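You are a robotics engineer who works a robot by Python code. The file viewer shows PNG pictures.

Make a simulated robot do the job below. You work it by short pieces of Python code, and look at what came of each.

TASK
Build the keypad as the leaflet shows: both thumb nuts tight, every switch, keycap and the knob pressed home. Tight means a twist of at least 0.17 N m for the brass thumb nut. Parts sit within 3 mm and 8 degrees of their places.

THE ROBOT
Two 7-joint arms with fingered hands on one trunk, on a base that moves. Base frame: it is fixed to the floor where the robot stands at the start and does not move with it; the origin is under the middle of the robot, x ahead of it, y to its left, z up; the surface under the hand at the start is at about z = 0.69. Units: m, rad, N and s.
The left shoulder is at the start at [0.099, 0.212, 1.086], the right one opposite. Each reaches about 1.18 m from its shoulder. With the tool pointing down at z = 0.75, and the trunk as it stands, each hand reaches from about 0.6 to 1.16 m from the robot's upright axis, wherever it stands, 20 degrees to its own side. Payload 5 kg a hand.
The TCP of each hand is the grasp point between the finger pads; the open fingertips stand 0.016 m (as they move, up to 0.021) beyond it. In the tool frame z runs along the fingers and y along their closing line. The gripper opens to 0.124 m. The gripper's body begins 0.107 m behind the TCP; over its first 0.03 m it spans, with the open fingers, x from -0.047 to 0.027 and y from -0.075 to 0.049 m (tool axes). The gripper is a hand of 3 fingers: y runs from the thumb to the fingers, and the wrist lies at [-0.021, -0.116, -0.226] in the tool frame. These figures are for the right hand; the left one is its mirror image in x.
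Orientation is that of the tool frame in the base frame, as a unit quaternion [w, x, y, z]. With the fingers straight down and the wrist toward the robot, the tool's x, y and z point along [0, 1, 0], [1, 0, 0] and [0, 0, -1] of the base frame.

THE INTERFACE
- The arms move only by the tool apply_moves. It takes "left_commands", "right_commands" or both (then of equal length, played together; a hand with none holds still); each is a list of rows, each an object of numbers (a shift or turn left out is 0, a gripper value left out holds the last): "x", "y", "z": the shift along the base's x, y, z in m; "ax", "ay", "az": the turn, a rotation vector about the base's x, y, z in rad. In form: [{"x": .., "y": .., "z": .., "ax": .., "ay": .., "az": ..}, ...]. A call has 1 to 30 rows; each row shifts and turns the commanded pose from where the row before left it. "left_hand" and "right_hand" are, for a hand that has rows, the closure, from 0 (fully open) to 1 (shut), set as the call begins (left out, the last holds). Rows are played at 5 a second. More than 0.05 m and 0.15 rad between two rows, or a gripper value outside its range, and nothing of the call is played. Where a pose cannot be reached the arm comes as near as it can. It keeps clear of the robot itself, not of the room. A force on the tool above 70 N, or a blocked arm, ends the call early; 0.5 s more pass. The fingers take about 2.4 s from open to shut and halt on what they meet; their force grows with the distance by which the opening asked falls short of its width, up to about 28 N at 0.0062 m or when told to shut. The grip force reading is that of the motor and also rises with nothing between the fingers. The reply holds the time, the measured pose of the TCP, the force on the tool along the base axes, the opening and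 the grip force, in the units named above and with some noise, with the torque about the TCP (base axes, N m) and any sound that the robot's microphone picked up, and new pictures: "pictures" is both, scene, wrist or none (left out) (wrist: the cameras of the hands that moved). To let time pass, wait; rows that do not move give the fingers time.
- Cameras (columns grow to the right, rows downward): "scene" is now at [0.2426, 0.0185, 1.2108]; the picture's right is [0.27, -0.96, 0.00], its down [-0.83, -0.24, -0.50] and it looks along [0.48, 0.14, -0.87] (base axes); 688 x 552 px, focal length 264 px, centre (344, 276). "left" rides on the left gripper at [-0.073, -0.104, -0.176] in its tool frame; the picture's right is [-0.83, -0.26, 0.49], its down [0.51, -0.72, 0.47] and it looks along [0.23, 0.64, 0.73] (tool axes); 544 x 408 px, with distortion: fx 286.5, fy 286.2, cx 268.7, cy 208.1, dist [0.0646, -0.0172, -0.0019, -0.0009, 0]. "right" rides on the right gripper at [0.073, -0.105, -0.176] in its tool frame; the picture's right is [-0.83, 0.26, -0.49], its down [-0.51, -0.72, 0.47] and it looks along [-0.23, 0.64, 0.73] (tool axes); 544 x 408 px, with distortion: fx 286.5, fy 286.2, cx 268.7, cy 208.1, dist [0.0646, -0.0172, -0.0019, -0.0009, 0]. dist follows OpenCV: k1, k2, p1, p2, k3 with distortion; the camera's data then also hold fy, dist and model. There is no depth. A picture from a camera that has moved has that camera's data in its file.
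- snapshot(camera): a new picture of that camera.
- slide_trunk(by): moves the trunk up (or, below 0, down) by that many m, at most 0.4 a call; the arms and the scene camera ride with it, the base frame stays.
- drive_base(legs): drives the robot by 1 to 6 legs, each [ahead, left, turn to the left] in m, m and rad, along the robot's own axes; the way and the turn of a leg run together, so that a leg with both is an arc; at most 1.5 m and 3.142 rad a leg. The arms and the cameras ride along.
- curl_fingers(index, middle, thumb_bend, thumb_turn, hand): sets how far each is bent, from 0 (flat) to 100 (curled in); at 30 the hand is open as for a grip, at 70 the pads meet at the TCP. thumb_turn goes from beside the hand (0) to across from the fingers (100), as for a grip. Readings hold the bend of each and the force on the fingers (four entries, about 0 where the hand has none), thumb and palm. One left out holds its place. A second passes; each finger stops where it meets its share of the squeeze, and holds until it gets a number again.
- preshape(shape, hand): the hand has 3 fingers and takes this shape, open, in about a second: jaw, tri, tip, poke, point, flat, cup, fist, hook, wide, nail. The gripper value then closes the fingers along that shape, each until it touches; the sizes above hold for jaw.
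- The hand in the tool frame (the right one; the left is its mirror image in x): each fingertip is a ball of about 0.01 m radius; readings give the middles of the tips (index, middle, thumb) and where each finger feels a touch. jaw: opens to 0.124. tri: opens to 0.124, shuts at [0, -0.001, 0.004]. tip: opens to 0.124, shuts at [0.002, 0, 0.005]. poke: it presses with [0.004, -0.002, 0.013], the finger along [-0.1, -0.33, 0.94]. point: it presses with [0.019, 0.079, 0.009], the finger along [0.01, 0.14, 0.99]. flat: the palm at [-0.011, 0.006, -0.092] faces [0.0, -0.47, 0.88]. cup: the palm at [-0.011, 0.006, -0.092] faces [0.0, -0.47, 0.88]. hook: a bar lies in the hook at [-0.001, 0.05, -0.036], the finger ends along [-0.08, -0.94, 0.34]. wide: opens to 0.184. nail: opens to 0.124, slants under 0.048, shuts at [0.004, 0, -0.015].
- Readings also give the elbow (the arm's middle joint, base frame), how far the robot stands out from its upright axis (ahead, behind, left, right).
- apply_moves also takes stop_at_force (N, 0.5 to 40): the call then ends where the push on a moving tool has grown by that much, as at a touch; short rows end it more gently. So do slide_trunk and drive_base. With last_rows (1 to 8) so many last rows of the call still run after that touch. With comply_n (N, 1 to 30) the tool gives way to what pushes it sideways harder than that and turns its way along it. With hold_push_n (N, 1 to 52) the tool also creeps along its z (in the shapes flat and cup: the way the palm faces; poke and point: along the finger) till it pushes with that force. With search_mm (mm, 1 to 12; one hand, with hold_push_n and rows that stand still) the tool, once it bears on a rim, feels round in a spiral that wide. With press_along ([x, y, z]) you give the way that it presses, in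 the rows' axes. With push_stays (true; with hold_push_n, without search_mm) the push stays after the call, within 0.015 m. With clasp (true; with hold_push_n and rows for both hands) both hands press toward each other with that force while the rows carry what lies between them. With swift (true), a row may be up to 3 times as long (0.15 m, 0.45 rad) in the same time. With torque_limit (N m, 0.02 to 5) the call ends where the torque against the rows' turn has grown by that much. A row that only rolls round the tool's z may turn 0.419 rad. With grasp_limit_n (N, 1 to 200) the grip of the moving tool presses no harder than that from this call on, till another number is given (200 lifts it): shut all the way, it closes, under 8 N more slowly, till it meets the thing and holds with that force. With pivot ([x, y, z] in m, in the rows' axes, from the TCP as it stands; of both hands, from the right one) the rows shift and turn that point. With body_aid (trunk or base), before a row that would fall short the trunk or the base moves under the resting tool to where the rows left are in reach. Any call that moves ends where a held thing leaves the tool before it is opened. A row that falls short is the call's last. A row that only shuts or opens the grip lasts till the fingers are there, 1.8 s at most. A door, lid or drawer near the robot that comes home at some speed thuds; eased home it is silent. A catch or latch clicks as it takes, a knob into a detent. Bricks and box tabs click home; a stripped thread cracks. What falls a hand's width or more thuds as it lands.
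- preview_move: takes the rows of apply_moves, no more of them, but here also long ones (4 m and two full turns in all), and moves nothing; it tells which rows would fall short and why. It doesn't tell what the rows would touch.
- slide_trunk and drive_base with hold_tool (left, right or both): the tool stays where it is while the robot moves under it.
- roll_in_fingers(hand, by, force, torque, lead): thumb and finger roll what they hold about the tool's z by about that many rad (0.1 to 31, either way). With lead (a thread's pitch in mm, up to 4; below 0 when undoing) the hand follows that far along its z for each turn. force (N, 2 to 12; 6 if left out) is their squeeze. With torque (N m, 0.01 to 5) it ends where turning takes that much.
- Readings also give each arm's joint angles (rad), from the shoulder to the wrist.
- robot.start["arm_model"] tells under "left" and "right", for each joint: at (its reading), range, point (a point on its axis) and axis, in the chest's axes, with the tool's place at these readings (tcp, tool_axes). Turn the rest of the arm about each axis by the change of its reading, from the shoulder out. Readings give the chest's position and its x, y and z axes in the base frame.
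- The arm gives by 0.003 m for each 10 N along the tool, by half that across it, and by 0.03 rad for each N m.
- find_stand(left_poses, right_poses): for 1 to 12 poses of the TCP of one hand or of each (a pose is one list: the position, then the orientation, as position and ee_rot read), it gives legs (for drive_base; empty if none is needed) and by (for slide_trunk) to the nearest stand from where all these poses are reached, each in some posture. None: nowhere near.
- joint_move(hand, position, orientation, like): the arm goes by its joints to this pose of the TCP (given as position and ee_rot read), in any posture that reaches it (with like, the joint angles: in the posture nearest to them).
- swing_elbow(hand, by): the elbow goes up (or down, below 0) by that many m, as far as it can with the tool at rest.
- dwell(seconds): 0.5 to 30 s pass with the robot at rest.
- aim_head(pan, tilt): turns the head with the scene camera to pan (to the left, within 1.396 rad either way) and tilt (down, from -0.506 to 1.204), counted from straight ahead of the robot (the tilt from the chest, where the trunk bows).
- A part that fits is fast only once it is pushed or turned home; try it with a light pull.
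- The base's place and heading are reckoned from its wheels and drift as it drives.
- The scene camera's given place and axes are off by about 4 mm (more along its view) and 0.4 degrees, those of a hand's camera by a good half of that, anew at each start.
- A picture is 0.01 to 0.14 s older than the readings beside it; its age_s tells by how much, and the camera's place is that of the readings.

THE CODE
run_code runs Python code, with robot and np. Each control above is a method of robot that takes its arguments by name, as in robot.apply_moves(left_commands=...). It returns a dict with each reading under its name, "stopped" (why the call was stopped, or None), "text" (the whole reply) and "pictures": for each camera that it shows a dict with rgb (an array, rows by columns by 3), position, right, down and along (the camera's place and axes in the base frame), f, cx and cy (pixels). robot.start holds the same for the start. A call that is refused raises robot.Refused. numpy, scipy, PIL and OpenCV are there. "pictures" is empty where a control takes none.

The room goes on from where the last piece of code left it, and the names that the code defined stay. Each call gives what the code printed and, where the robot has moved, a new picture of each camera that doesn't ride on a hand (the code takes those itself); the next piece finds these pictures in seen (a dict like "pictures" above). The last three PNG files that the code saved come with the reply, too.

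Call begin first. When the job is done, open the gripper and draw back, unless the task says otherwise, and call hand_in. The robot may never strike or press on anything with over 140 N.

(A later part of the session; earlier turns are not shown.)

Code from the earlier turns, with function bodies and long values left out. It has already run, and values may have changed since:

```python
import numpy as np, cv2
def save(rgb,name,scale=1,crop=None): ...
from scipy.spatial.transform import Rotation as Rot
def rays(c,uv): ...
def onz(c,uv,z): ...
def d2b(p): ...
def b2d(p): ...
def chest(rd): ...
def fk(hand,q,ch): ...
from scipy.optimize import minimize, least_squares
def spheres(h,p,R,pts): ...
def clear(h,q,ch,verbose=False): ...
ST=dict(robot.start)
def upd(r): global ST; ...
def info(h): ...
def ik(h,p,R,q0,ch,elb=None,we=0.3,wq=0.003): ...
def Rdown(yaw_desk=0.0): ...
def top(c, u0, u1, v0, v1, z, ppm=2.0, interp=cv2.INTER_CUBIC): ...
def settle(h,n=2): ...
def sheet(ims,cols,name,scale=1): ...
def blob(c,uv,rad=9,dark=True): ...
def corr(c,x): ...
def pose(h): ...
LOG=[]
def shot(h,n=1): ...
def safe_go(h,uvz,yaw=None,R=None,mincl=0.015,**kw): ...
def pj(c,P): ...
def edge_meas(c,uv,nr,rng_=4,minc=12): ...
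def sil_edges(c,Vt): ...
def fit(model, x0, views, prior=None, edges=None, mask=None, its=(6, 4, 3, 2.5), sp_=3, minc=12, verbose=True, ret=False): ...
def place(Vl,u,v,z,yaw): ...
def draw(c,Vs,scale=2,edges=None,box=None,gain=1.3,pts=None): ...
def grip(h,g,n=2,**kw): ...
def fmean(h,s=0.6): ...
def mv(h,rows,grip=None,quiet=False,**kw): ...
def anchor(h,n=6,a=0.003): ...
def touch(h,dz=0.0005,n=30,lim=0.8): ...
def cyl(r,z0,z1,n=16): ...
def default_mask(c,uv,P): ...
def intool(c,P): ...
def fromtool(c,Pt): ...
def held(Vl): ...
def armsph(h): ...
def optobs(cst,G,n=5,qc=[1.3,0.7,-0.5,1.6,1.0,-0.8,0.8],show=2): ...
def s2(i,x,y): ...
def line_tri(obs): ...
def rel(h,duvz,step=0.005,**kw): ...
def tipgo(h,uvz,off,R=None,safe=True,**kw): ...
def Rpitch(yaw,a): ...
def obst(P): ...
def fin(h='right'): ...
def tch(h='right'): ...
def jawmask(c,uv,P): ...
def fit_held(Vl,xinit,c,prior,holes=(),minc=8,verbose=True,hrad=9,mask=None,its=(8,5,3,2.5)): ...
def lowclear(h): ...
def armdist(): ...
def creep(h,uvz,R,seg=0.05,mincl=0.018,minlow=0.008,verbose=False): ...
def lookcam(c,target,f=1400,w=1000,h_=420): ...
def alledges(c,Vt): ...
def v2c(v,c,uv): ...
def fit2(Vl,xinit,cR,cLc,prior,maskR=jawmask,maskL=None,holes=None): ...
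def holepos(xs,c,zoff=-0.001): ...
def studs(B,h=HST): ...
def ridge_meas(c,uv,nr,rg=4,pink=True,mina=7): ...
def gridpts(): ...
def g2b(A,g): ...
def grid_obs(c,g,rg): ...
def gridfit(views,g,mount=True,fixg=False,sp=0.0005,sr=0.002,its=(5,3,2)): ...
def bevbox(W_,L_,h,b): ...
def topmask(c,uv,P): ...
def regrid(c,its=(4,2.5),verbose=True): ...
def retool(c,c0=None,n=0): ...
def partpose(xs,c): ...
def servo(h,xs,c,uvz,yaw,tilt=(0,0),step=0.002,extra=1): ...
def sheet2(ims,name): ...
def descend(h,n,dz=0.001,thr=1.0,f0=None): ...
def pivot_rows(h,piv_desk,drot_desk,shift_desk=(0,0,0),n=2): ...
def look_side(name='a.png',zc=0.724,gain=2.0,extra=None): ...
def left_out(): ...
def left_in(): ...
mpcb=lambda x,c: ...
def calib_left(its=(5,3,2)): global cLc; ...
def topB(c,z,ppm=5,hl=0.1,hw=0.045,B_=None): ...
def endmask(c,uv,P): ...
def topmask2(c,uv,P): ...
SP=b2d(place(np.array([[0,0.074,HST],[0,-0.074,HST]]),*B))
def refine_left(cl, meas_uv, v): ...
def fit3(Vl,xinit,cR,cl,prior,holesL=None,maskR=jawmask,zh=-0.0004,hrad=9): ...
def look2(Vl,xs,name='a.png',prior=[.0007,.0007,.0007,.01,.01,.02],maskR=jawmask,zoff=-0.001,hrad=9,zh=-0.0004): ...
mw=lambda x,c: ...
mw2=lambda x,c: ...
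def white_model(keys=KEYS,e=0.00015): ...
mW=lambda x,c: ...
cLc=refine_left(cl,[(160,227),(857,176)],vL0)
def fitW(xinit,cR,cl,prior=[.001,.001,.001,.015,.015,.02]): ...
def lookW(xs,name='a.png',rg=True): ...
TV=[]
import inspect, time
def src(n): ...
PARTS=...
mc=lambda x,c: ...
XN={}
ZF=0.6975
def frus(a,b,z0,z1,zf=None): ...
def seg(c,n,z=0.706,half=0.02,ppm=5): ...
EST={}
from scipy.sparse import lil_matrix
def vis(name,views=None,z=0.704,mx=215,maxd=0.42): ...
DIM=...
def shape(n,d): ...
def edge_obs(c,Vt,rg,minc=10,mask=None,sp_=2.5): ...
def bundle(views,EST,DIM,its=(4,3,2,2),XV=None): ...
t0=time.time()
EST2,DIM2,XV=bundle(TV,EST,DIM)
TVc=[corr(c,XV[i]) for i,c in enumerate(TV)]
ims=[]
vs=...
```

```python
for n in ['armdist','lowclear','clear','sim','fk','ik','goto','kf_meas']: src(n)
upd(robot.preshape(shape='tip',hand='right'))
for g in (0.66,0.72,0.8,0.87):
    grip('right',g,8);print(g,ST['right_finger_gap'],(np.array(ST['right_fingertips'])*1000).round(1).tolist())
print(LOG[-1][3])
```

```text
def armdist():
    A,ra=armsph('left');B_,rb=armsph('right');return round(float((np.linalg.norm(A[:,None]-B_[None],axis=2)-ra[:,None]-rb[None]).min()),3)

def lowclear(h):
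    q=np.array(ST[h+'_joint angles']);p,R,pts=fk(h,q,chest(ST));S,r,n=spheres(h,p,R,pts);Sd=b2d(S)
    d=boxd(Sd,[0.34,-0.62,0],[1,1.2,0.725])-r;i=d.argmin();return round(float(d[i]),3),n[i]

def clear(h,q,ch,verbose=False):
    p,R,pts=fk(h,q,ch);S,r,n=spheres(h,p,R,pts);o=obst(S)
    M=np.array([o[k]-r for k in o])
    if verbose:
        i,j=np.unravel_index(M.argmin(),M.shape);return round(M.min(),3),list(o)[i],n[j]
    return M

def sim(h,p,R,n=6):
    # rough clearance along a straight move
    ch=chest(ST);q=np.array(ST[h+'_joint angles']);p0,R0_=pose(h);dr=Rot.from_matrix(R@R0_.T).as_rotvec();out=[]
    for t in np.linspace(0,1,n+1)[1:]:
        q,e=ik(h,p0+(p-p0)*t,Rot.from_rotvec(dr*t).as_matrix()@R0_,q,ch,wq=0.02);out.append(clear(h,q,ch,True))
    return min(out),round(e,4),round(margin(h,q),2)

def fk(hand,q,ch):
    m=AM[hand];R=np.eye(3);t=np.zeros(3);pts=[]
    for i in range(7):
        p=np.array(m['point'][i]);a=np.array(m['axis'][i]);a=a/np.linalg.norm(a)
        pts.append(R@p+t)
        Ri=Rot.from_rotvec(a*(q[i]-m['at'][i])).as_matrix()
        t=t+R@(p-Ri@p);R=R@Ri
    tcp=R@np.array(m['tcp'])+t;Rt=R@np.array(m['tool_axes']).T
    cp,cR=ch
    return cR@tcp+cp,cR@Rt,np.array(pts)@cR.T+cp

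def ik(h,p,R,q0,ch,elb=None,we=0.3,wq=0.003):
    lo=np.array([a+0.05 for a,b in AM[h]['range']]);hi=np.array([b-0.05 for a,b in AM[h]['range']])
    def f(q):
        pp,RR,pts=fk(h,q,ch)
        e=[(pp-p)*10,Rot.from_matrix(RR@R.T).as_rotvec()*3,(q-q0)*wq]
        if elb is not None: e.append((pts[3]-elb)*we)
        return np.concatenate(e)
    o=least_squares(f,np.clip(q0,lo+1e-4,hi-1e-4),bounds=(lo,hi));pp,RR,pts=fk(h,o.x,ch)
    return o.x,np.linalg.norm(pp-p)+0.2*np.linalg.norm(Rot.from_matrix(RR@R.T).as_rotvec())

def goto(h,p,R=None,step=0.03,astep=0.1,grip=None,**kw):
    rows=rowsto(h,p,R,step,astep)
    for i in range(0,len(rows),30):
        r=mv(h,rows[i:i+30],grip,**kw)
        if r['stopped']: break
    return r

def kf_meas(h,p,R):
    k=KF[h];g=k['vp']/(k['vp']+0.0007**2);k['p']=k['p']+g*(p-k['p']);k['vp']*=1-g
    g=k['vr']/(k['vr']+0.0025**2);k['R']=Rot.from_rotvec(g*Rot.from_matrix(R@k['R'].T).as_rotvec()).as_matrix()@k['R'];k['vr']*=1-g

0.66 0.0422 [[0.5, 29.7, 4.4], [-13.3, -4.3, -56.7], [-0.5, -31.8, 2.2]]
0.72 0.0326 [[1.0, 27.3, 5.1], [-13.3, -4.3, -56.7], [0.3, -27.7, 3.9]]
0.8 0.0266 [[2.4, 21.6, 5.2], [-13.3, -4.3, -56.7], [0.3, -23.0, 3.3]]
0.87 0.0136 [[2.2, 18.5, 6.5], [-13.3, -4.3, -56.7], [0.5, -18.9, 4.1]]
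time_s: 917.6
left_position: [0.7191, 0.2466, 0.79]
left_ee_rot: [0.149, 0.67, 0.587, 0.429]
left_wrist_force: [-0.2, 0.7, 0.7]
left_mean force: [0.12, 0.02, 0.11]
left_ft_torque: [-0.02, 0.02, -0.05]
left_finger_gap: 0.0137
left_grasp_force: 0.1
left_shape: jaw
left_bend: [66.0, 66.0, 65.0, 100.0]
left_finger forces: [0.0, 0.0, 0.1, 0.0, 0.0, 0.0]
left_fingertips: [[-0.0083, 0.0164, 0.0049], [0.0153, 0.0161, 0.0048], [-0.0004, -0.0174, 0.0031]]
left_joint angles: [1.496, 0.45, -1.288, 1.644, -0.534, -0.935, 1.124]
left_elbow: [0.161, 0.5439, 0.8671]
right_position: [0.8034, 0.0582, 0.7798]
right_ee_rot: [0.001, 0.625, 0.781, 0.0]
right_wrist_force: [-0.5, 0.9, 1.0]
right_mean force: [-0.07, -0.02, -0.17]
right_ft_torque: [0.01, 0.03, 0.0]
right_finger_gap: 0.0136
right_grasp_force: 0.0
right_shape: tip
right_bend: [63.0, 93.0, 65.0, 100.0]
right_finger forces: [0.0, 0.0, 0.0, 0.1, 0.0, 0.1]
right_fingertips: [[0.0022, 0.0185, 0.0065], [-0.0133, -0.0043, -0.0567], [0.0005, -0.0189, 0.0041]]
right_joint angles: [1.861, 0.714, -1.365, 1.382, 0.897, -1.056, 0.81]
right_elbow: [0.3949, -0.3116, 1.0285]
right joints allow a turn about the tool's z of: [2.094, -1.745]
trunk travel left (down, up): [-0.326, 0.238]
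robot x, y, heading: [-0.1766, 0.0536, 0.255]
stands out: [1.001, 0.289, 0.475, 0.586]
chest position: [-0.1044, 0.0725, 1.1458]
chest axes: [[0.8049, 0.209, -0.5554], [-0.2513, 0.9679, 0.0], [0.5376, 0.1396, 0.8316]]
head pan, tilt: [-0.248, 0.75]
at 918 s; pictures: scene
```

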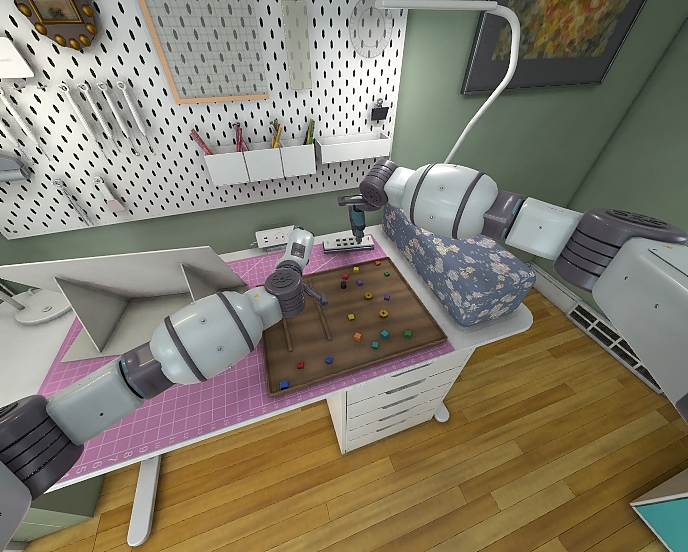

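```python
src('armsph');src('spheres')
def pred_ad(uvz,R):
    ch=chest(ST);q,e=ik('right',d2b(uvz),R,np.array(ST['right_joint angles']),ch,wq=0.02);p,RR,pts=fk('right',q,ch);S,r,n=spheres('right',p,RR,pts)
    A,ra=armsph('left');return round(float((np.linalg.norm(A[:,None]-S[None],axis=2)-ra[:,None]-r[None]).min()),3),clear('right',q,ch,True),round(e,4)
for n in PARTS:
    print(n,[pred_ad([*PARTS[n],0.715],Rdown(y))[0] for y in (-0.8,-0.3,0,0.3,0.8)])
grip('right',0.72,6)
cl=shot('left',3)
for k in ('position','right','down','along'): cl[k]=cLc[k]
p,R=pose('right');a=draw(lookcam(cl,p,1700,600,400),[],1,gain=2)
cR=shot('right',2);b=draw(lookcam(cR,p,1300,600,400),[],1,gain=2)
sheet([a,b],2,'a.png')
```

```text
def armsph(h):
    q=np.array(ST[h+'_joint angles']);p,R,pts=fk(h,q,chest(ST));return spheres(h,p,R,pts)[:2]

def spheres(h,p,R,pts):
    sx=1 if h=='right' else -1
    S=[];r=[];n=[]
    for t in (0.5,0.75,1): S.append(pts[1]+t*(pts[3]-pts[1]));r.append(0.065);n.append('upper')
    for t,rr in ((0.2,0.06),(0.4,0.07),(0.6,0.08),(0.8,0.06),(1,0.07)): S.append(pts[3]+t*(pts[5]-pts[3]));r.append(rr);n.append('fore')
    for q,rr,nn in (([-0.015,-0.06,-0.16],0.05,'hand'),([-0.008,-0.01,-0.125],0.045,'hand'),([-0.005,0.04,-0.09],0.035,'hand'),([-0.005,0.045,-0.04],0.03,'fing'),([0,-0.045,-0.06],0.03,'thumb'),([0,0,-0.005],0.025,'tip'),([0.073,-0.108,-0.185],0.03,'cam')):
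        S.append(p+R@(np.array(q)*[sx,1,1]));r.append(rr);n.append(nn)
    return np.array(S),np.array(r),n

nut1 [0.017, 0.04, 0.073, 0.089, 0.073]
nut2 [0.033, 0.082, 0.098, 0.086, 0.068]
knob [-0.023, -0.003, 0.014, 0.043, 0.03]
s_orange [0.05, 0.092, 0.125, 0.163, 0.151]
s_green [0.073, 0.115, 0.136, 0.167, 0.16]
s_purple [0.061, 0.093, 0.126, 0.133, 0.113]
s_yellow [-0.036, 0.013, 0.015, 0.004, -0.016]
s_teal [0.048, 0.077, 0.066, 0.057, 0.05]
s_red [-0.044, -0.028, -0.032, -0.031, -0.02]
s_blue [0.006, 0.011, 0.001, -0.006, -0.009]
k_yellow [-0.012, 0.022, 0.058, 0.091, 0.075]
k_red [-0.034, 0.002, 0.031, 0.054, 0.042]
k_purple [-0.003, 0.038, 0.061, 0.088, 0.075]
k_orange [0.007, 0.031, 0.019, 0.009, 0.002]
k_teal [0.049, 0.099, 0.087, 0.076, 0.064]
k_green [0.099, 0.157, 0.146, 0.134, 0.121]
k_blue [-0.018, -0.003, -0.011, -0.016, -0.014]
at 924 s; pictures: scene, a.png
```

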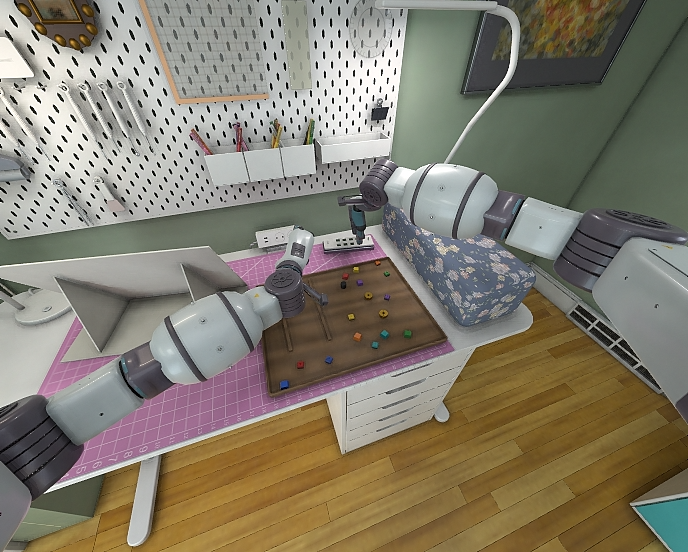

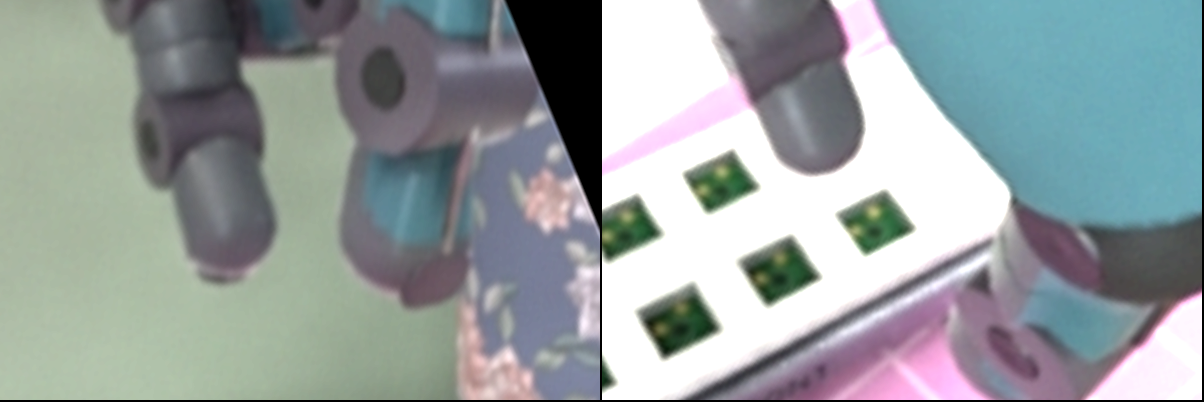

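```python
def adpath(uvz,R,n=4):
    p0,R0_=pose('right');dr=Rot.from_matrix(R@R0_.T).as_rotvec()
    return min(pred_ad(b2d(p0)+(np.array(uvz)-b2d(p0))*t,Rot.from_rotvec(dr*t).as_matrix()@R0_)[0] for t in np.linspace(0,1,n+1)[1:])
def rgo(uvz,yaw=None,R=None,step=0.02,astep=0.08,minad=0.03,**kw):
    if R is None: R=pose('right')[1] if yaw is None else Rdown(yaw)
    ad=adpath(uvz,R)
    if ad<minad: raise RuntimeError(f'arms close {ad}')
    return safe_go('right',uvz,R=R,step=step,astep=astep,**kw)
DIMS=dict(DIM2);DIMS.update(nr=0.0119,nh=0.0142,zf=0.6975)
def pmask(c,uv,P):
    # keep clear of the index and the thumb as they stand
    ok=default_mask(c,uv,P)|(uv[:,0]<250)
    if 'tips' in c:
        t=c['tips']
        for i,rr,back in ((0,0.0115,[0,0.012,-0.03]),(2,0.0145,[0,-0.012,-0.03])):
            for s in np.linspace(0,1,5):
                q=fromtool(c,t[i]+s*np.array(back));d=q-c['position'];L=np.linalg.norm(d);w=P-c['position'];w/=np.linalg.norm(w,axis=1,keepdims=True)
                ok&=np.linalg.norm(np.cross(w,d/L),axis=1)*L>rr+0.004*s
    return ok
def rshot(n=2):
    c=shot('right',n);c['tips']=np.array(ST['right_fingertips']);return c
def locate(n,c,x0=None,show=True,its=(6,4,2.5,2)):
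    x0=np.array(EST2[n] if x0 is None else x0,float);Vl=shape(n,DIMS);m=lambda x,c:place(Vl,x[0],x[1],DIMS['zf'],x[2])
    x=fit(m,x0,[c],prior=[0.01,0.01,0.3 if n[1]=='_' else 1e-4],mask=pmask,its=its,minc=10,sp_=2)
    im=draw(lookcam(c,d2b([x[0],x[1],0.705]),1500,400,300),[m(x,c)],1,gain=1.6);return x,im
rgo([0.70,-0.2,0.765],0.2);rgo([0.5745,-0.1621,0.76],0.2);rgo([0.5745,-0.1621,0.735],0.2,step=0.01);anchor('right',4);settle('right',3)
c=rshot();x,im=locate('nut1',c);print(b2d(pose('right')[0]));sheet([im,draw(c,[],1)],2,'a.png')
```

```text
fit n 8 med|e| 0.04 inl 1.00 [ 0.5734 -0.1626 -0.1734]
[ 0.5743 -0.1624  0.7349]
at 931 s; pictures: scene, a.png
```

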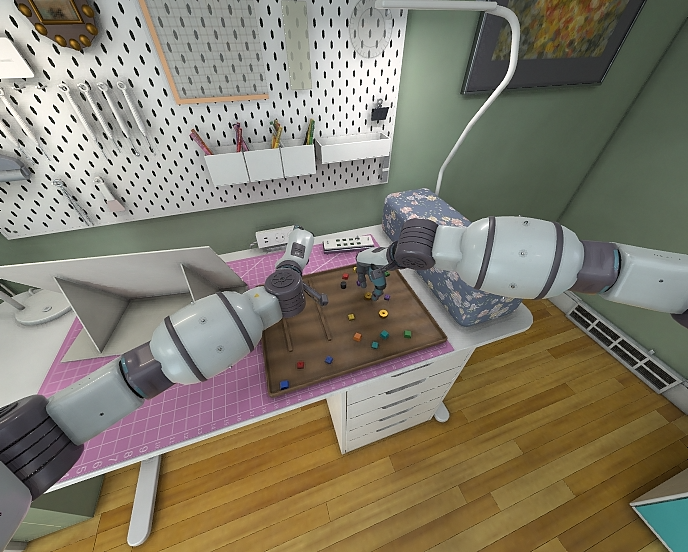

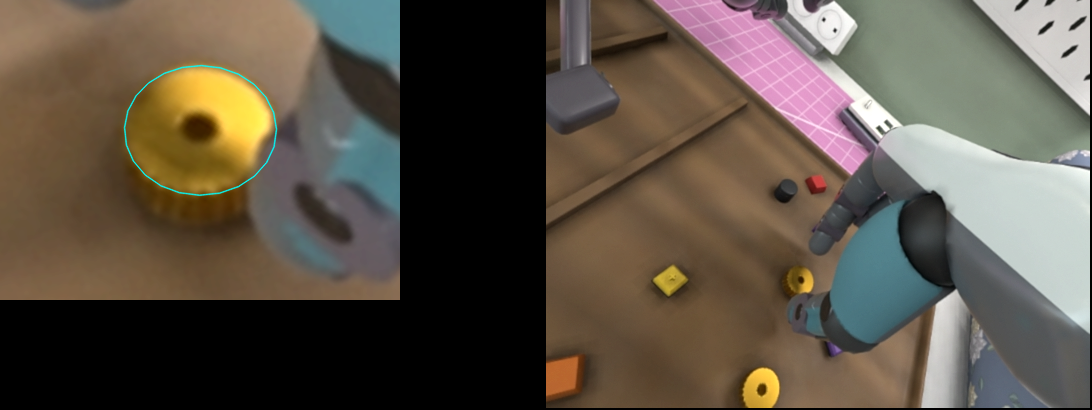

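```python
def pmask(c,uv,P):
    x,y=uv[:,0],uv[:,1]
    ok=(x<226)|((y<300)&(x<278+np.clip(285-y,0,90)*0.40))|(y<115)|((y>=300)&(x<262))
    if 'tips' in c:
        t=c['tips'];w=P-c['position'];w=w/np.linalg.norm(w,axis=1,keepdims=True)
        for i,rr,back in ((0,0.0108,[0,0.012,-0.03]),(2,0.0125,[0,-0.012,-0.03])):
            for s in np.linspace(0,1,5):
                q=fromtool(c,t[i]+s*np.array(back));d=q-c['position'];L=np.linalg.norm(d)
                ok&=np.linalg.norm(np.cross(w,d/L),axis=1)*L>rr+0.004*s
    return ok
def showmask(c):
    gx,gy=np.meshgrid(np.arange(190,330),np.arange(200,350));uv=np.c_[gx.ravel(),gy.ravel()].astype(float)
    P=c['position']+rays(c,uv)*0.2;ok=pmask(c,uv,P).reshape(gx.shape);im=np.clip(c['rgb'][200:350,190:330]*1.6,0,255);im[~ok]=im[~ok]*0.6+[80,0,0]
    return cv2.resize(im.astype(np.uint8),None,fx=3,fy=3,interpolation=cv2.INTER_CUBIC)
x,im=locate('nut1',c);mk=showmask(c)
b=blob(c,pj(c,d2b([x[0],x[1],0.7117]))[0],5);print('hole',b2d(onz(c,b,0.7115)) if b is not None else None)
tipgo('right',[x[0],x[1],0.722],[0.001,0,0],step=0.005);settle('right',3)
c2=rshot();x2,im2=locate('nut1',c2,x);fin()
sheet([im,mk,im2],3,'a.png')
```

```text
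fit n 17 med|e| 0.17 inl 1.00 [ 0.5731 -0.1625 -0.1734]
hole [[ 0.5734 -0.1621  0.7115]]
fit n 20 med|e| 0.14 inl 1.00 [ 0.573  -0.1622 -0.1734]
  gap 0.0303 ff [0.0, 0.0, 0.0, 0.1, 0.0, 0.0] tips [[0.9, 26.6, 5.1], [0.0, -28.5, 4.1]] z 0.722 F [0.5, 0.0, -0.2] grip 0.0 t 932.3
at 932 s; pictures: scene, a.png
```

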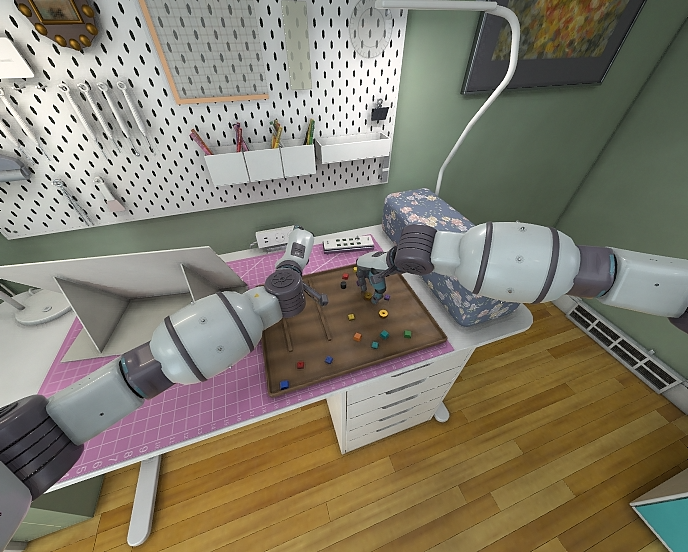

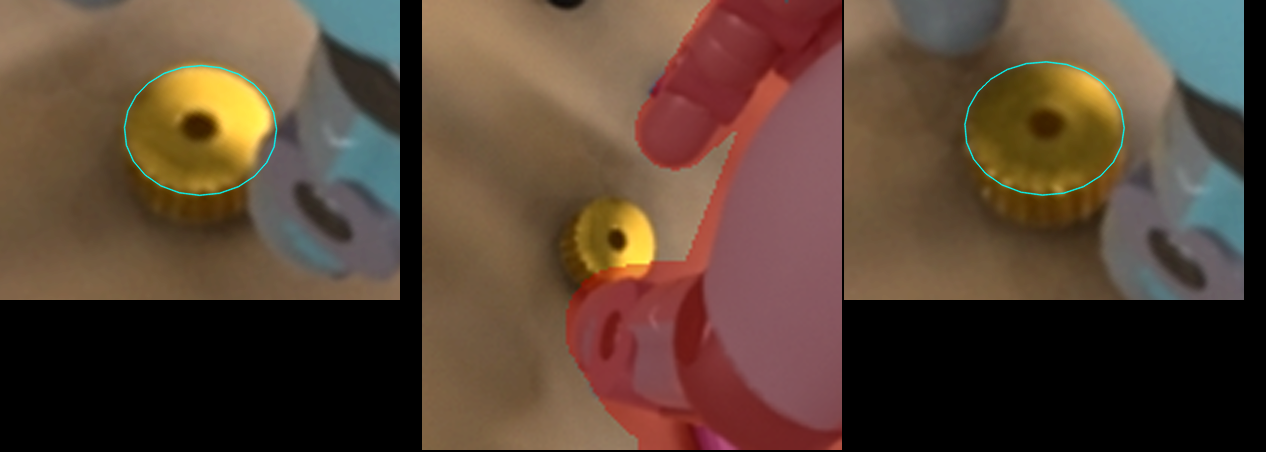

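```python
tipgo('right',[x2[0]+0.0001,x2[1],0.7165],[0.001,0,0],step=0.003);settle('right',1)
o=touch('right',0.0005,12,0.6);tch()
rel('right',[0,0,0.0015]);settle('right',2);fin();print(b2d(pose('right')[0]))
r=grip('right',1.0,6,grasp_limit_n=8);fin();tch()
r=grip('right',1.0,5);fin();tch()
c3=rshot();x3,im3=locate('nut1',c3,x2);print('in tool',intool(c3,d2b([x3[0],x3[1],0.7117]))*1000);sheet([im3],1,'a.png',1.5)
```

```text
[(0.7154, 0.3), (0.7149, 0.2), (0.7143, 0.5), (0.7138, 0.2), (0.7133, 1.1)] [0.1 0.  0.  0.  1.  0.1]
   ['right_touch: [-, -, [0.005, -0.0324, 0.0168]]']
  gap 0.0354 ff [0.1, 0.0, 0.0, 0.1, 0.0, 0.0] tips [[1.2, 27.0, 4.8], [0.0, -28.5, 4.1]] z 0.7143 F [0.9, -0.4, -0.1] grip 0.0 t 937.5
[ 0.5735 -0.1631  0.7148]
  gap 0.0194 ff [7.4, 0.0, 0.0, 0.0, 7.5, 0.0] tips [[2.5, 18.6, 5.3], [-0.7, -19.8, 3.3]] z 0.7141 F [0.3, -0.5, 0.4] grip 7.6 t 939.7
   ['right_touch: [[0.0033, 0.0107, 0.0049], -, [-0.0012, -0.0121, 0.0034]]']
  gap 0.0194 ff [7.4, 0.1, 0.0, 0.0, 7.4, 0.0] tips [[2.5, 18.6, 5.3], [-0.7, -19.8, 3.3]] z 0.7141 F [0.2, -0.4, -0.3] grip 7.7 t 940.8
   ['right_touch: [[0.0032, 0.0108, 0.0049], -, [-0.0006, -0.0129, 0.0033]]']
fit n 9 med|e| 0.21 inl 1.00 [ 0.5722 -0.1621 -0.1734]
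in tool [ 1.1763 -1.1287  3.0703]
at 941 s; pictures: scene, a.png
```

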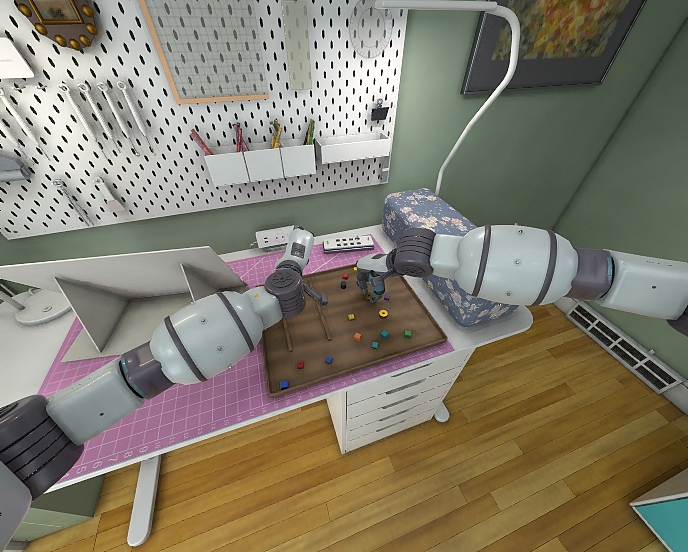

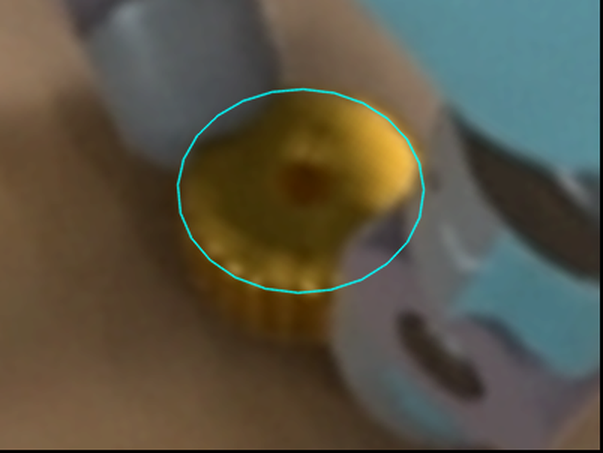

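```python
rel('right',[0,0,0.004],0.002);settle('right',2);fin();tch();ca=rshot(3)
upd(robot.dwell(seconds=6));fin()
mv('right',[dict(z=0.002),dict(z=-0.002)]*3+[dict(z=0)]*3);fin();tch();cb=rshot(3)
def toolview(c,off=(0,0,0.005),f=2400,w=400,h_=360,gain=1.9,Vs=()): return draw(lookcam(c,fromtool(c,off),f,w,h_),list(Vs),1,gain=gain)
sheet([toolview(c3),toolview(ca),toolview(cb)],3,'a.png')
```

```text
gap 0.0194 ff [7.2, 0.1, 0.0, 0.0, 7.2, 0.1] tips [[2.5, 18.6, 5.3], [-0.7, -19.8, 3.3]] z 0.7184 F [-0.2, 0.9, 0.4] grip 8.2 t 942.2
   ['right_touch: [[0.003, 0.0112, 0.0049], -, [-0.0003, -0.0118, 0.0036]]']
  gap 0.0176 ff [6.8, 0.1, 0.0, 0.0, 6.8, 0.1] tips [[2.0, 18.9, 4.9], [-0.7, -19.8, 3.3]] z 0.7184 F [0.0, 0.3, -1.1] grip 8.2 t 948.2
  gap 0.0176 ff [6.8, 0.0, 0.1, 0.0, 6.7, 0.1] tips [[2.0, 18.9, 4.9], [-0.7, -19.8, 3.3]] z 0.7186 F [-0.5, -0.4, -0.7] grip 8.4 t 950.1
   ['right_touch: [[0.0036, 0.0111, 0.0047], -, [-0.0007, -0.0109, 0.0038]]']
at 950 s; pictures: scene, a.png
```

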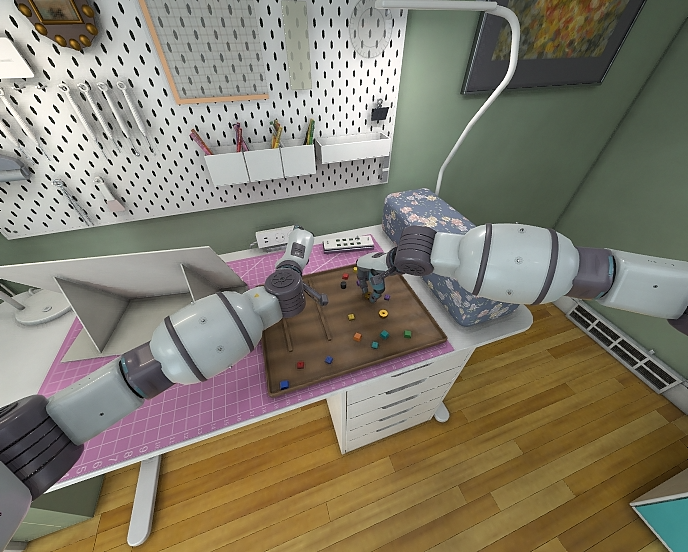

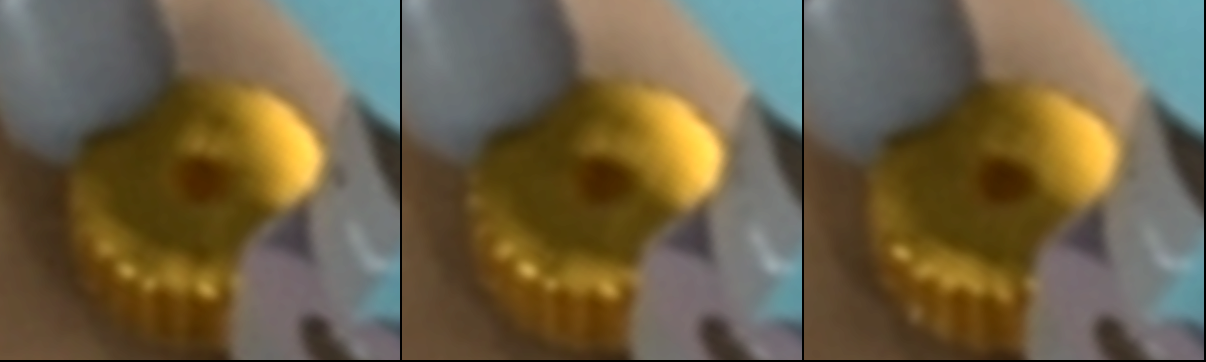

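```python
print(SP)
rel('right',[0,0,0.034],0.008)
rgo([0.70,-0.17,0.755],0.2,step=0.015);rgo([SP[0][0],SP[0][1],0.755],0.1,step=0.015);fin()
tipgo('right',[SP[0][0],SP[0][1],0.7505],[0.0012,-0.0008,0],step=0.003);settle('right',3)
def lshot(n=3):
    cl=shot('left',n)
    for k in ('position','right','down','along'): cl[k]=cLc[k]
    return cl
cR=regrid(rshot(3));cR['tips']=np.array(ST['right_fingertips']);cl=lshot()
a=draw(lookcam(cl,d2b(SP[0]+[0,0,0.005]),4000,600,500),[],1,gain=2,pts=d2b(SP[:1]))
b=draw(lookcam(cR,d2b(SP[0]+[0,0,0.005]),2400,600,500),[],1,gain=1.4,pts=d2b(SP[:1]))
sheet([a,b],2,'a.png');fin();tch();info('right');print(armdist())
```

```text
[[ 0.8458 -0.1142  0.7291]
 [ 0.8206 -0.26    0.7291]]
Traceback (most recent call last):
  File "code124", line 3, in <module>
    rgo([0.70,-0.17,0.755],0.2,step=0.015);rgo([SP[0][0],SP[0][1],0.755],0.1,step=0.015);fin()
                                           ~~~^^^^^^^^^^^^^^^^^^^^^^^^^^^^^^^^^^^^^^^^^^
  File "code120", line 7, in rgo
    if ad<minad: raise RuntimeError(f'arms close {ad}')
                 ^^^^^^^^^^^^^^^^^^^^^^^^^^^^^^^^^^^^^^
RuntimeError: arms close 0.014
at 954 s; pictures: scene
```

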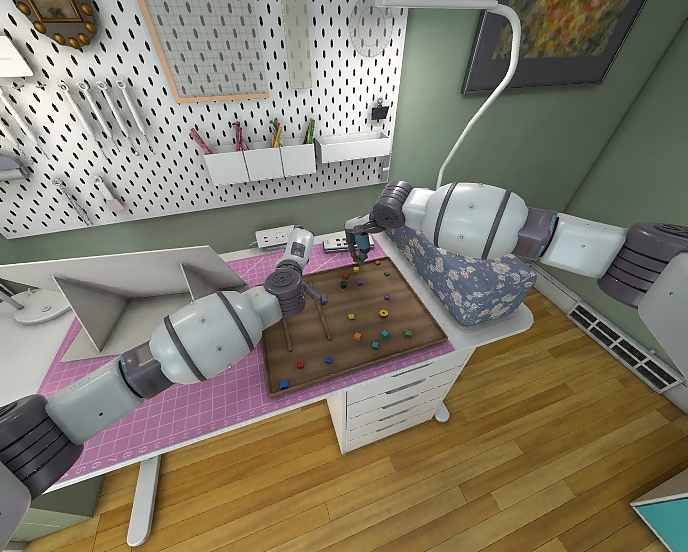

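```python
fin();print([(y,pred_ad([*SP[0][:2],0.735],Rdown(y))) for y in (-0.5,-0.2,0,0.2,0.4,0.6)]);print([(y,pred_ad([*SP[1][:2],0.735],Rdown(y))) for y in (-1.2,-0.9,-0.5,-0.2,0,0.2,0.4,0.6)])
rgo([SP[1][0],SP[1][1],0.755],0.1,step=0.015);fin()
tipgo('right',[SP[1][0],SP[1][1],0.7505],[0.0012,-0.0008,0],step=0.003);settle('right',3)
def lshot(n=3):
    cl=shot('left',n)
    for k in ('position','right','down','along'): cl[k]=cLc[k]
    return cl
cR=regrid(rshot(3));cl=lshot()
a=draw(lookcam(cl,d2b(SP[1]+[0,0,0.005]),5000,600,500),[],1,gain=2,pts=d2b(SP[1:]))
b=draw(lookcam(cR,d2b(SP[1]+[0,0,0.005]),2400,600,500),[],1,gain=1.4,pts=d2b(SP[1:]))
sheet([a,b],2,'a.png');fin();tch();info('right');print(armdist());save(cR['rgb'],'b.png',1.5)
```

```text
gap 0.0176 ff [6.8, 0.1, 0.0, 0.0, 6.8, 0.0] tips [[2.0, 18.9, 4.9], [-0.7, -19.8, 3.3]] z 0.755 F [0.3, 0.8, -0.4] grip 7.6 t 953.6
[(-0.5, (0.005, (np.float64(0.03), 'wall', 'hand'), np.float64(0.0))), (-0.2, (-0.001, (np.float64(0.024), 'wall', 'hand'), np.float64(0.0))), (0, (-0.005, (np.float64(0.022), 'wall', 'fing'), np.float64(0.0))), (0.2, (0.004, (np.float64(0.022), 'wall', 'hand'), np.float64(0.0))), (0.4, (0.023, (np.float64(0.023), 'wall', 'hand'), np.float64(0.0))), (0.6, (0.046, (np.float64(0.026), 'wall', 'hand'), np.float64(0.0001)))]
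[(-1.2, (0.071, (np.float64(0.022), 'cups', 'cam'), np.float64(0.0))), (-0.9, (0.085, (np.float64(0.031), 'bolster', 'hand'), np.float64(0.0))), (-0.5, (0.082, (np.float64(0.041), 'bolster', 'hand'), np.float64(0.0))), (-0.2, (0.096, (np.float64(0.041), 'bolster', 'fore'), np.float64(0.0))), (0, (0.114, (np.float64(0.036), 'bolster', 'fore'), np.float64(0.0))), (0.2, (0.136, (np.float64(0.028), 'bolster', 'hand'), np.float64(0.0))), (0.4, (0.161, (np.float64(0.018), 'bolster', 'hand'), np.float64(0.0001))), (0.6, (0.186, (np.float64(0.009), 'bolster', 'hand'), np.float64(0.0001)))]
  gap 0.0176 ff [6.7, 0.0, 0.1, 0.0, 6.6, 0.1] tips [[2.0, 18.9, 4.9], [-0.7, -19.8, 3.3]] z 0.7539 F [0.0, -0.4, -0.1] grip 7.9 t 956.3
  regrid n 136 tool shift [-0.4   0.19  0.08] rot [1.2 1.6 1.6]
  gap 0.0176 ff [6.5, 0.0, 0.0, 0.1, 6.6, 0.0] tips [[2.0, 18.9, 4.9], [-0.7, -19.8, 3.3]] z 0.7499 F [0.1, 1.1, -0.6] grip 8.0 t 957.7
   ['right_touch: [[0.0034, 0.0115, 0.0055], -, [-0.0004, -0.0116, 0.0042]]']
right t 957.7 desk [ 0.8215 -0.261   0.7503] base [0.8619 0.0138 0.7503] F [0.1, 1.1, -0.6] gap 0.0176 ff [6.5, 0.0, 0.0, 0.1, 6.6, 0.0] elbow [ 0.284  -0.412   1.0265] q [1.859, 0.682, -1.365, 1.112, 1.162, -0.86, 0.328] (np.float64(0.034), 'peg', 'hand')
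0.132
at 958 s; pictures: scene, a.png, b.png
```

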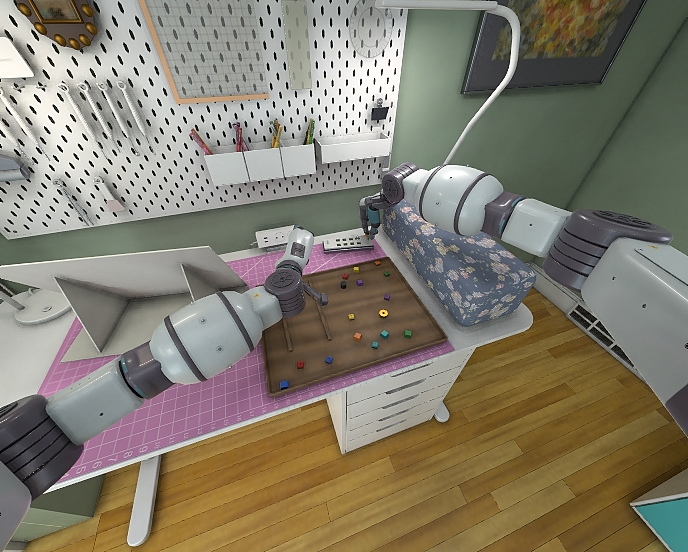

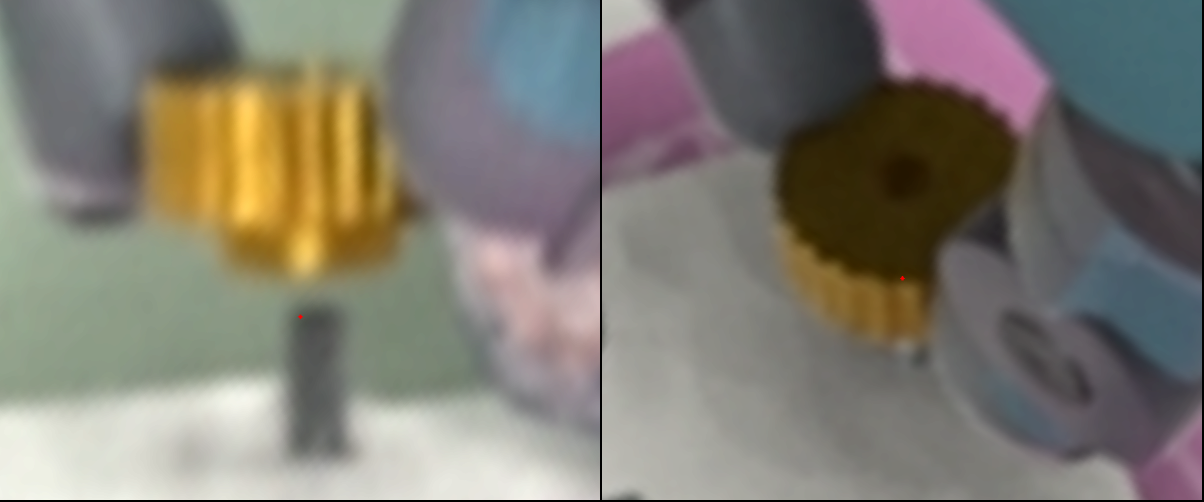

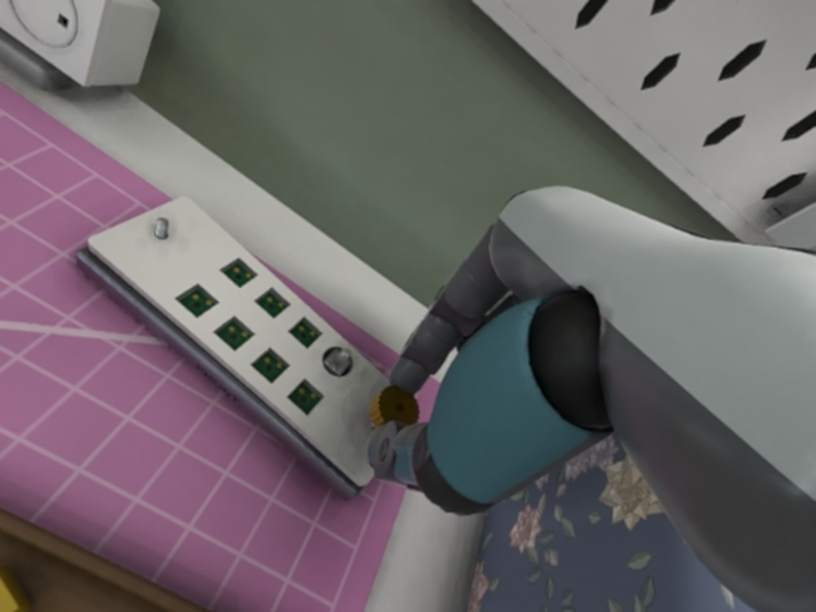

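```python
def multi_fit(models,x0,views,prior,rgs=(4,2.5,2),minc=10,masks=None,verbose=True,camx=None):
    # models: list of f(x)->vertices (convex pieces) ; optional per-piece view filter through masks[(piece,view)]
    x=np.array(x0,float);x00=x.copy();prior=np.array(prior,float)
    cam=(lambda x,c:c) if camx is None else camx
    for rg in rgs:
        data=[]
        for j,m in enumerate(models):
            for i,c in enumerate(views):
                mk=masks(j,i,x) if masks else pmask
                if mk is None: continue
                o=edge_obs(cam(x,c),m(x),rg,minc,mk,sp_=1.5)
                if o is not None: data.append((j,i,o))
        def f(x):
            Vs=[m(x) for m in models];cs=[cam(x,c) for c in views]
            return np.r_[np.concatenate([((pj(cs[i],Vs[j][A]*(1-T)+Vs[j][B_]*T)-mm)*nr).sum(1) for j,i,(A,B_,T,nr,mm) in data]),(x-x00)/prior*0.3]
        o=least_squares(f,x,loss='soft_l1',f_scale=0.3,x_scale=np.minimum(prior,0.01));x=o.x
    if verbose: print('mfit',[(j,i,len(o_[0])) for j,i,o_ in data],'med %.2f'%np.median(np.abs(o.fun[:-len(x)])),(x*1000).round(2))
    return x
ZP=0.7175
def studm(k,r=0.002): return lambda x:place(cyl(r,ZP-SP[k][2],0,8),*SP[k],0)
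above=lambda c,uv,P:P[:,2]>ZP+0.003
xl=multi_fit([studm(0),studm(1)],np.zeros(6),[cl],[0.003]*3+[0.0008]*3,masks=lambda j,i,x:above,camx=lambda x,c:corr(c,x))
cLc=corr(cLc,xl);cl=corr(cl,xl)
ims=[draw(lookcam(cl,d2b(SP[k]-[0,0,0.002]),5000,400,400),[studm(k)(0)],1,gain=2) for k in (0,1)]
# nut in the tool frame: top centre + tilt
def nutV(x,c,part):
    Vl=cyl(0.0119,-0.010,0,16) if part==0 else cyl(0.007,-0.0141,-0.010,12)
    return held(Vl)(x,c)
xn=np.array([0.0012,-0.0008,0.003,0,0,0])
def nmask(j,i,x):
    if i==0: return pmask if j==0 else None
    def mk(c,uv,P):
        Pt=intool(cR,P)-x[:3]
        return (Pt[:,2]>0.0115) if j==1 else ((Pt[:,1]>-0.006)&((Pt[:,1]>0.004)|(Pt[:,2]<0.005)))
    return mk
xn=multi_fit([lambda x:nutV(x,cR,0),lambda x:nutV(x,cR,1)],xn,[cR,cl],[0.003]*3+[0.05,0.05,1e-5],masks=nmask,minc=8)
ims+= [draw(lookcam(c_,fromtool(cR,xn[:3]+[0,0,0.007]),f_,400,400),[nutV(xn,cR,0),nutV(xn,cR,1)],1,gain=1.9) for c_,f_ in ((cl,4500),(cR,2400))]
sheet(ims,4,'a.png')
bot=b2d(held(np.array([[0,0,-0.0141],[0,0,0]]))(xn,cR));print('bottom-stud',(bot[0]-SP[1])*1000,'top-stud',(bot[1]-SP[1])*1000)
```

```text
mfit [(0, 0, 11), (1, 0, 13)] med 0.18 [-2.48  0.06 -0.08  0.77 -0.01  1.01]
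mfit [(0, 0, 14), (0, 1, 17), (1, 1, 7)] med 0.36 [ 0.97  0.45  3.82 83.49  8.53 -0.  ]
bottom-stud [-0.3702  0.2536  3.4156] top-stud [ 0.8455  0.2277 17.463 ]
at 958 s; pictures: a.png
```

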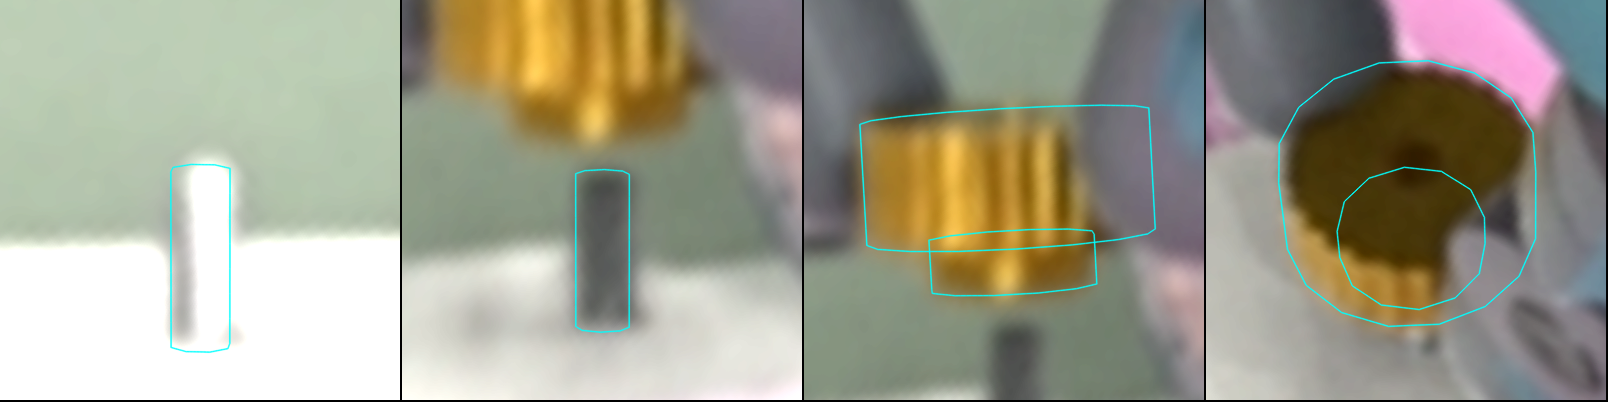

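```python
def nutV(x,c,part):
    Vl=cyl(x[6],-x[7],0,16) if part==0 else cyl(x[8],-x[9],-x[7],12)
    return held(Vl)(x,c)
def nmask(j,i,x):
    if i==0: return pmask if j==0 else None
    def mk(c,uv,P):
        Pt=intool(cR,P)-x[:3]
        return (Pt[:,2]>x[7]+0.0012) if j==1 else (((Pt[:,1]>0.004)&(Pt[:,2]>0.003))|((Pt[:,2]<0.001)&(np.abs(Pt[:,1])<0.004)&(Pt[:,0]<0)))
    return mk
xn=np.array([0.0012,-0.0005,0.0045,0,0,0,0.011,0.010,0.007,0.014])
xn=multi_fit([lambda x:nutV(x,cR,0),lambda x:nutV(x,cR,1)],xn,[cR,cl],[0.003]*3+[0.02,0.02,1e-5]+[0.001]*4,masks=nmask,minc=8)
ims= [draw(lookcam(c_,fromtool(cR,xn[:3]+[0,0,0.007]),f_,500,500),[nutV(xn,cR,0),nutV(xn,cR,1)],1,gain=1.9,pts=fromtool(cR,xn[None,:3])) for c_,f_ in ((cl,5500),(cR,3000))]
sheet(ims,4,'a.png')
bot=b2d(held(np.array([[0,0,-xn[9]],[0,0,0]]))(xn,cR));print('bottom-stud',(bot[0]-SP[1])*1000,'top-stud',(bot[1]-SP[1])*1000)
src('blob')
```

```text
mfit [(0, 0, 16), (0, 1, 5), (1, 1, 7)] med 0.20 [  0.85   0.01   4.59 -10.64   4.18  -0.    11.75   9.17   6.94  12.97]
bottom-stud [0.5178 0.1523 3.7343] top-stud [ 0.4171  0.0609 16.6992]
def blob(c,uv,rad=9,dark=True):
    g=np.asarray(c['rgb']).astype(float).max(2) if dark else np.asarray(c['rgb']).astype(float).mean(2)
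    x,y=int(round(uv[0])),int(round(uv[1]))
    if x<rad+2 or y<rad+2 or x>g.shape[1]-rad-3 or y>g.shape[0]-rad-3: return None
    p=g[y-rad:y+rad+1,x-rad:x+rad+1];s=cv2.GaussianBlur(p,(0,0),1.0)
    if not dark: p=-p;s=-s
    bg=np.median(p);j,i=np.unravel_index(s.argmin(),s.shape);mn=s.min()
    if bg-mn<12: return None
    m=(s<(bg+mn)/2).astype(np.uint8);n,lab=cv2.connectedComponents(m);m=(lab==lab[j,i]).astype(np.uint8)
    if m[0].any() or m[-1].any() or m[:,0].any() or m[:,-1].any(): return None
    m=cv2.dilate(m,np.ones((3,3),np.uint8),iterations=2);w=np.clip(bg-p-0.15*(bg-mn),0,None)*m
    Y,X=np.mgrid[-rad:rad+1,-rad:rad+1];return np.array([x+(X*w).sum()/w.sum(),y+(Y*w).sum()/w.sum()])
at 958 s; pictures: none, as the robot has not moved
```

```python
b=blob(cR,pj(cR,fromtool(cR,xn[:3]))[0],5);print(b)
if b is not None: print((b2d(onz(cR,b,SP[1][2]+0.0165))-SP[1])*1000)
sheet(ims,2,'a.png')
```

```text
None
at 958 s; pictures: a.png
```

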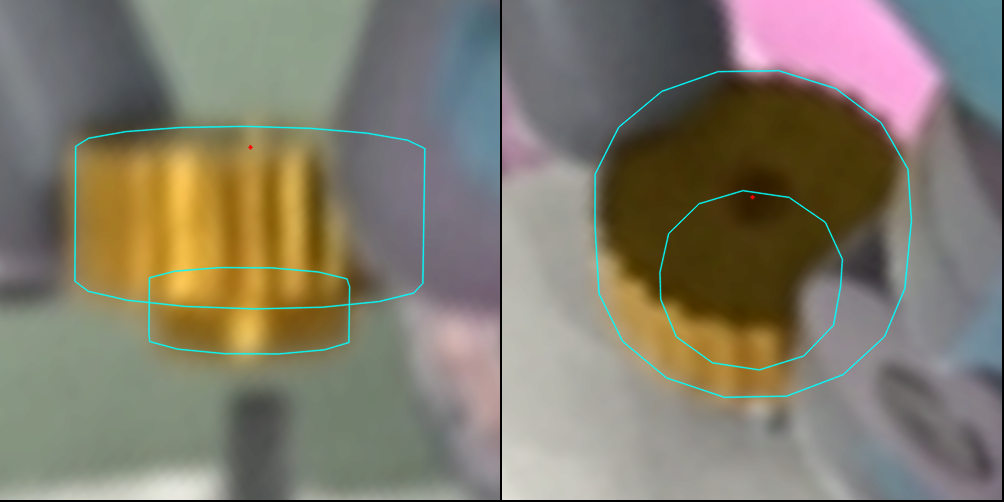

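```python
def two(P,fl=5000,fr=2600,w=420,h_=400,gl=1.9,gr=1.6,pts=None):
    cR=rshot(2);cl=lshot(2);P=d2b(P)
    return [draw(lookcam(cl,P,fl,w,h_),[],1,gain=gl,pts=pts),draw(lookcam(cR,P,fr,w,h_),[],1,gain=gr,pts=pts)]
rel('right',[-0.0004,-0.0005,0.001]);rel('right',[0,0,-0.003],0.0015);settle('right',2)
i1=two(SP[1]+[0,0,0.003]);print(b2d(pose('right')[0]))
for k in range(8):
    rel('right',[0,0,-0.0006]);F=fmean('right',0.6);print(round(pose('right')[0][2],4),b2d(F).round(2),ST['right_finger forces'])
    if F[2]>1.5: break
i2=two(SP[1]+[0,0,0.003]);tch();sheet(i1+i2,4,'a.png')
```

```text
[ 0.8212 -0.2618  0.7484]
0.7478 [-0.73  0.03  0.1 ] [6.5, 0.1, 0.0, 0.0, 6.6, 0.0]
0.7474 [-0.03  0.22 -1.  ] [6.5, 0.0, 0.1, 0.0, 6.7, 0.0]
0.7466 [ 0.63 -0.   -0.5 ] [6.6, 0.0, 0.0, 0.0, 6.6, 0.0]
0.746 [-0.19  0.06 -0.8 ] [6.6, 0.1, 0.1, 0.0, 6.6, 0.0]
0.7452 [ 0.19 -0.06 -0.7 ] [6.6, 0.1, 0.0, 0.0, 6.6, 0.0]
0.7446 [ 0.13  0.06 -0.4 ] [6.6, 0.0, 0.1, 0.0, 6.7, 0.0]
0.744 [-0.57 -0.44 -0.7 ] [6.5, 0.1, 0.1, 0.0, 6.7, 0.0]
0.7434 [-1.26  0.   -0.2 ] [6.7, 0.0, 0.0, 0.0, 6.7, 0.0]
   ['right_touch: [[0.0032, 0.0107, 0.0048], -, [-0.001, -0.0108, 0.0043]]']
at 967 s; pictures: scene, a.png
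```

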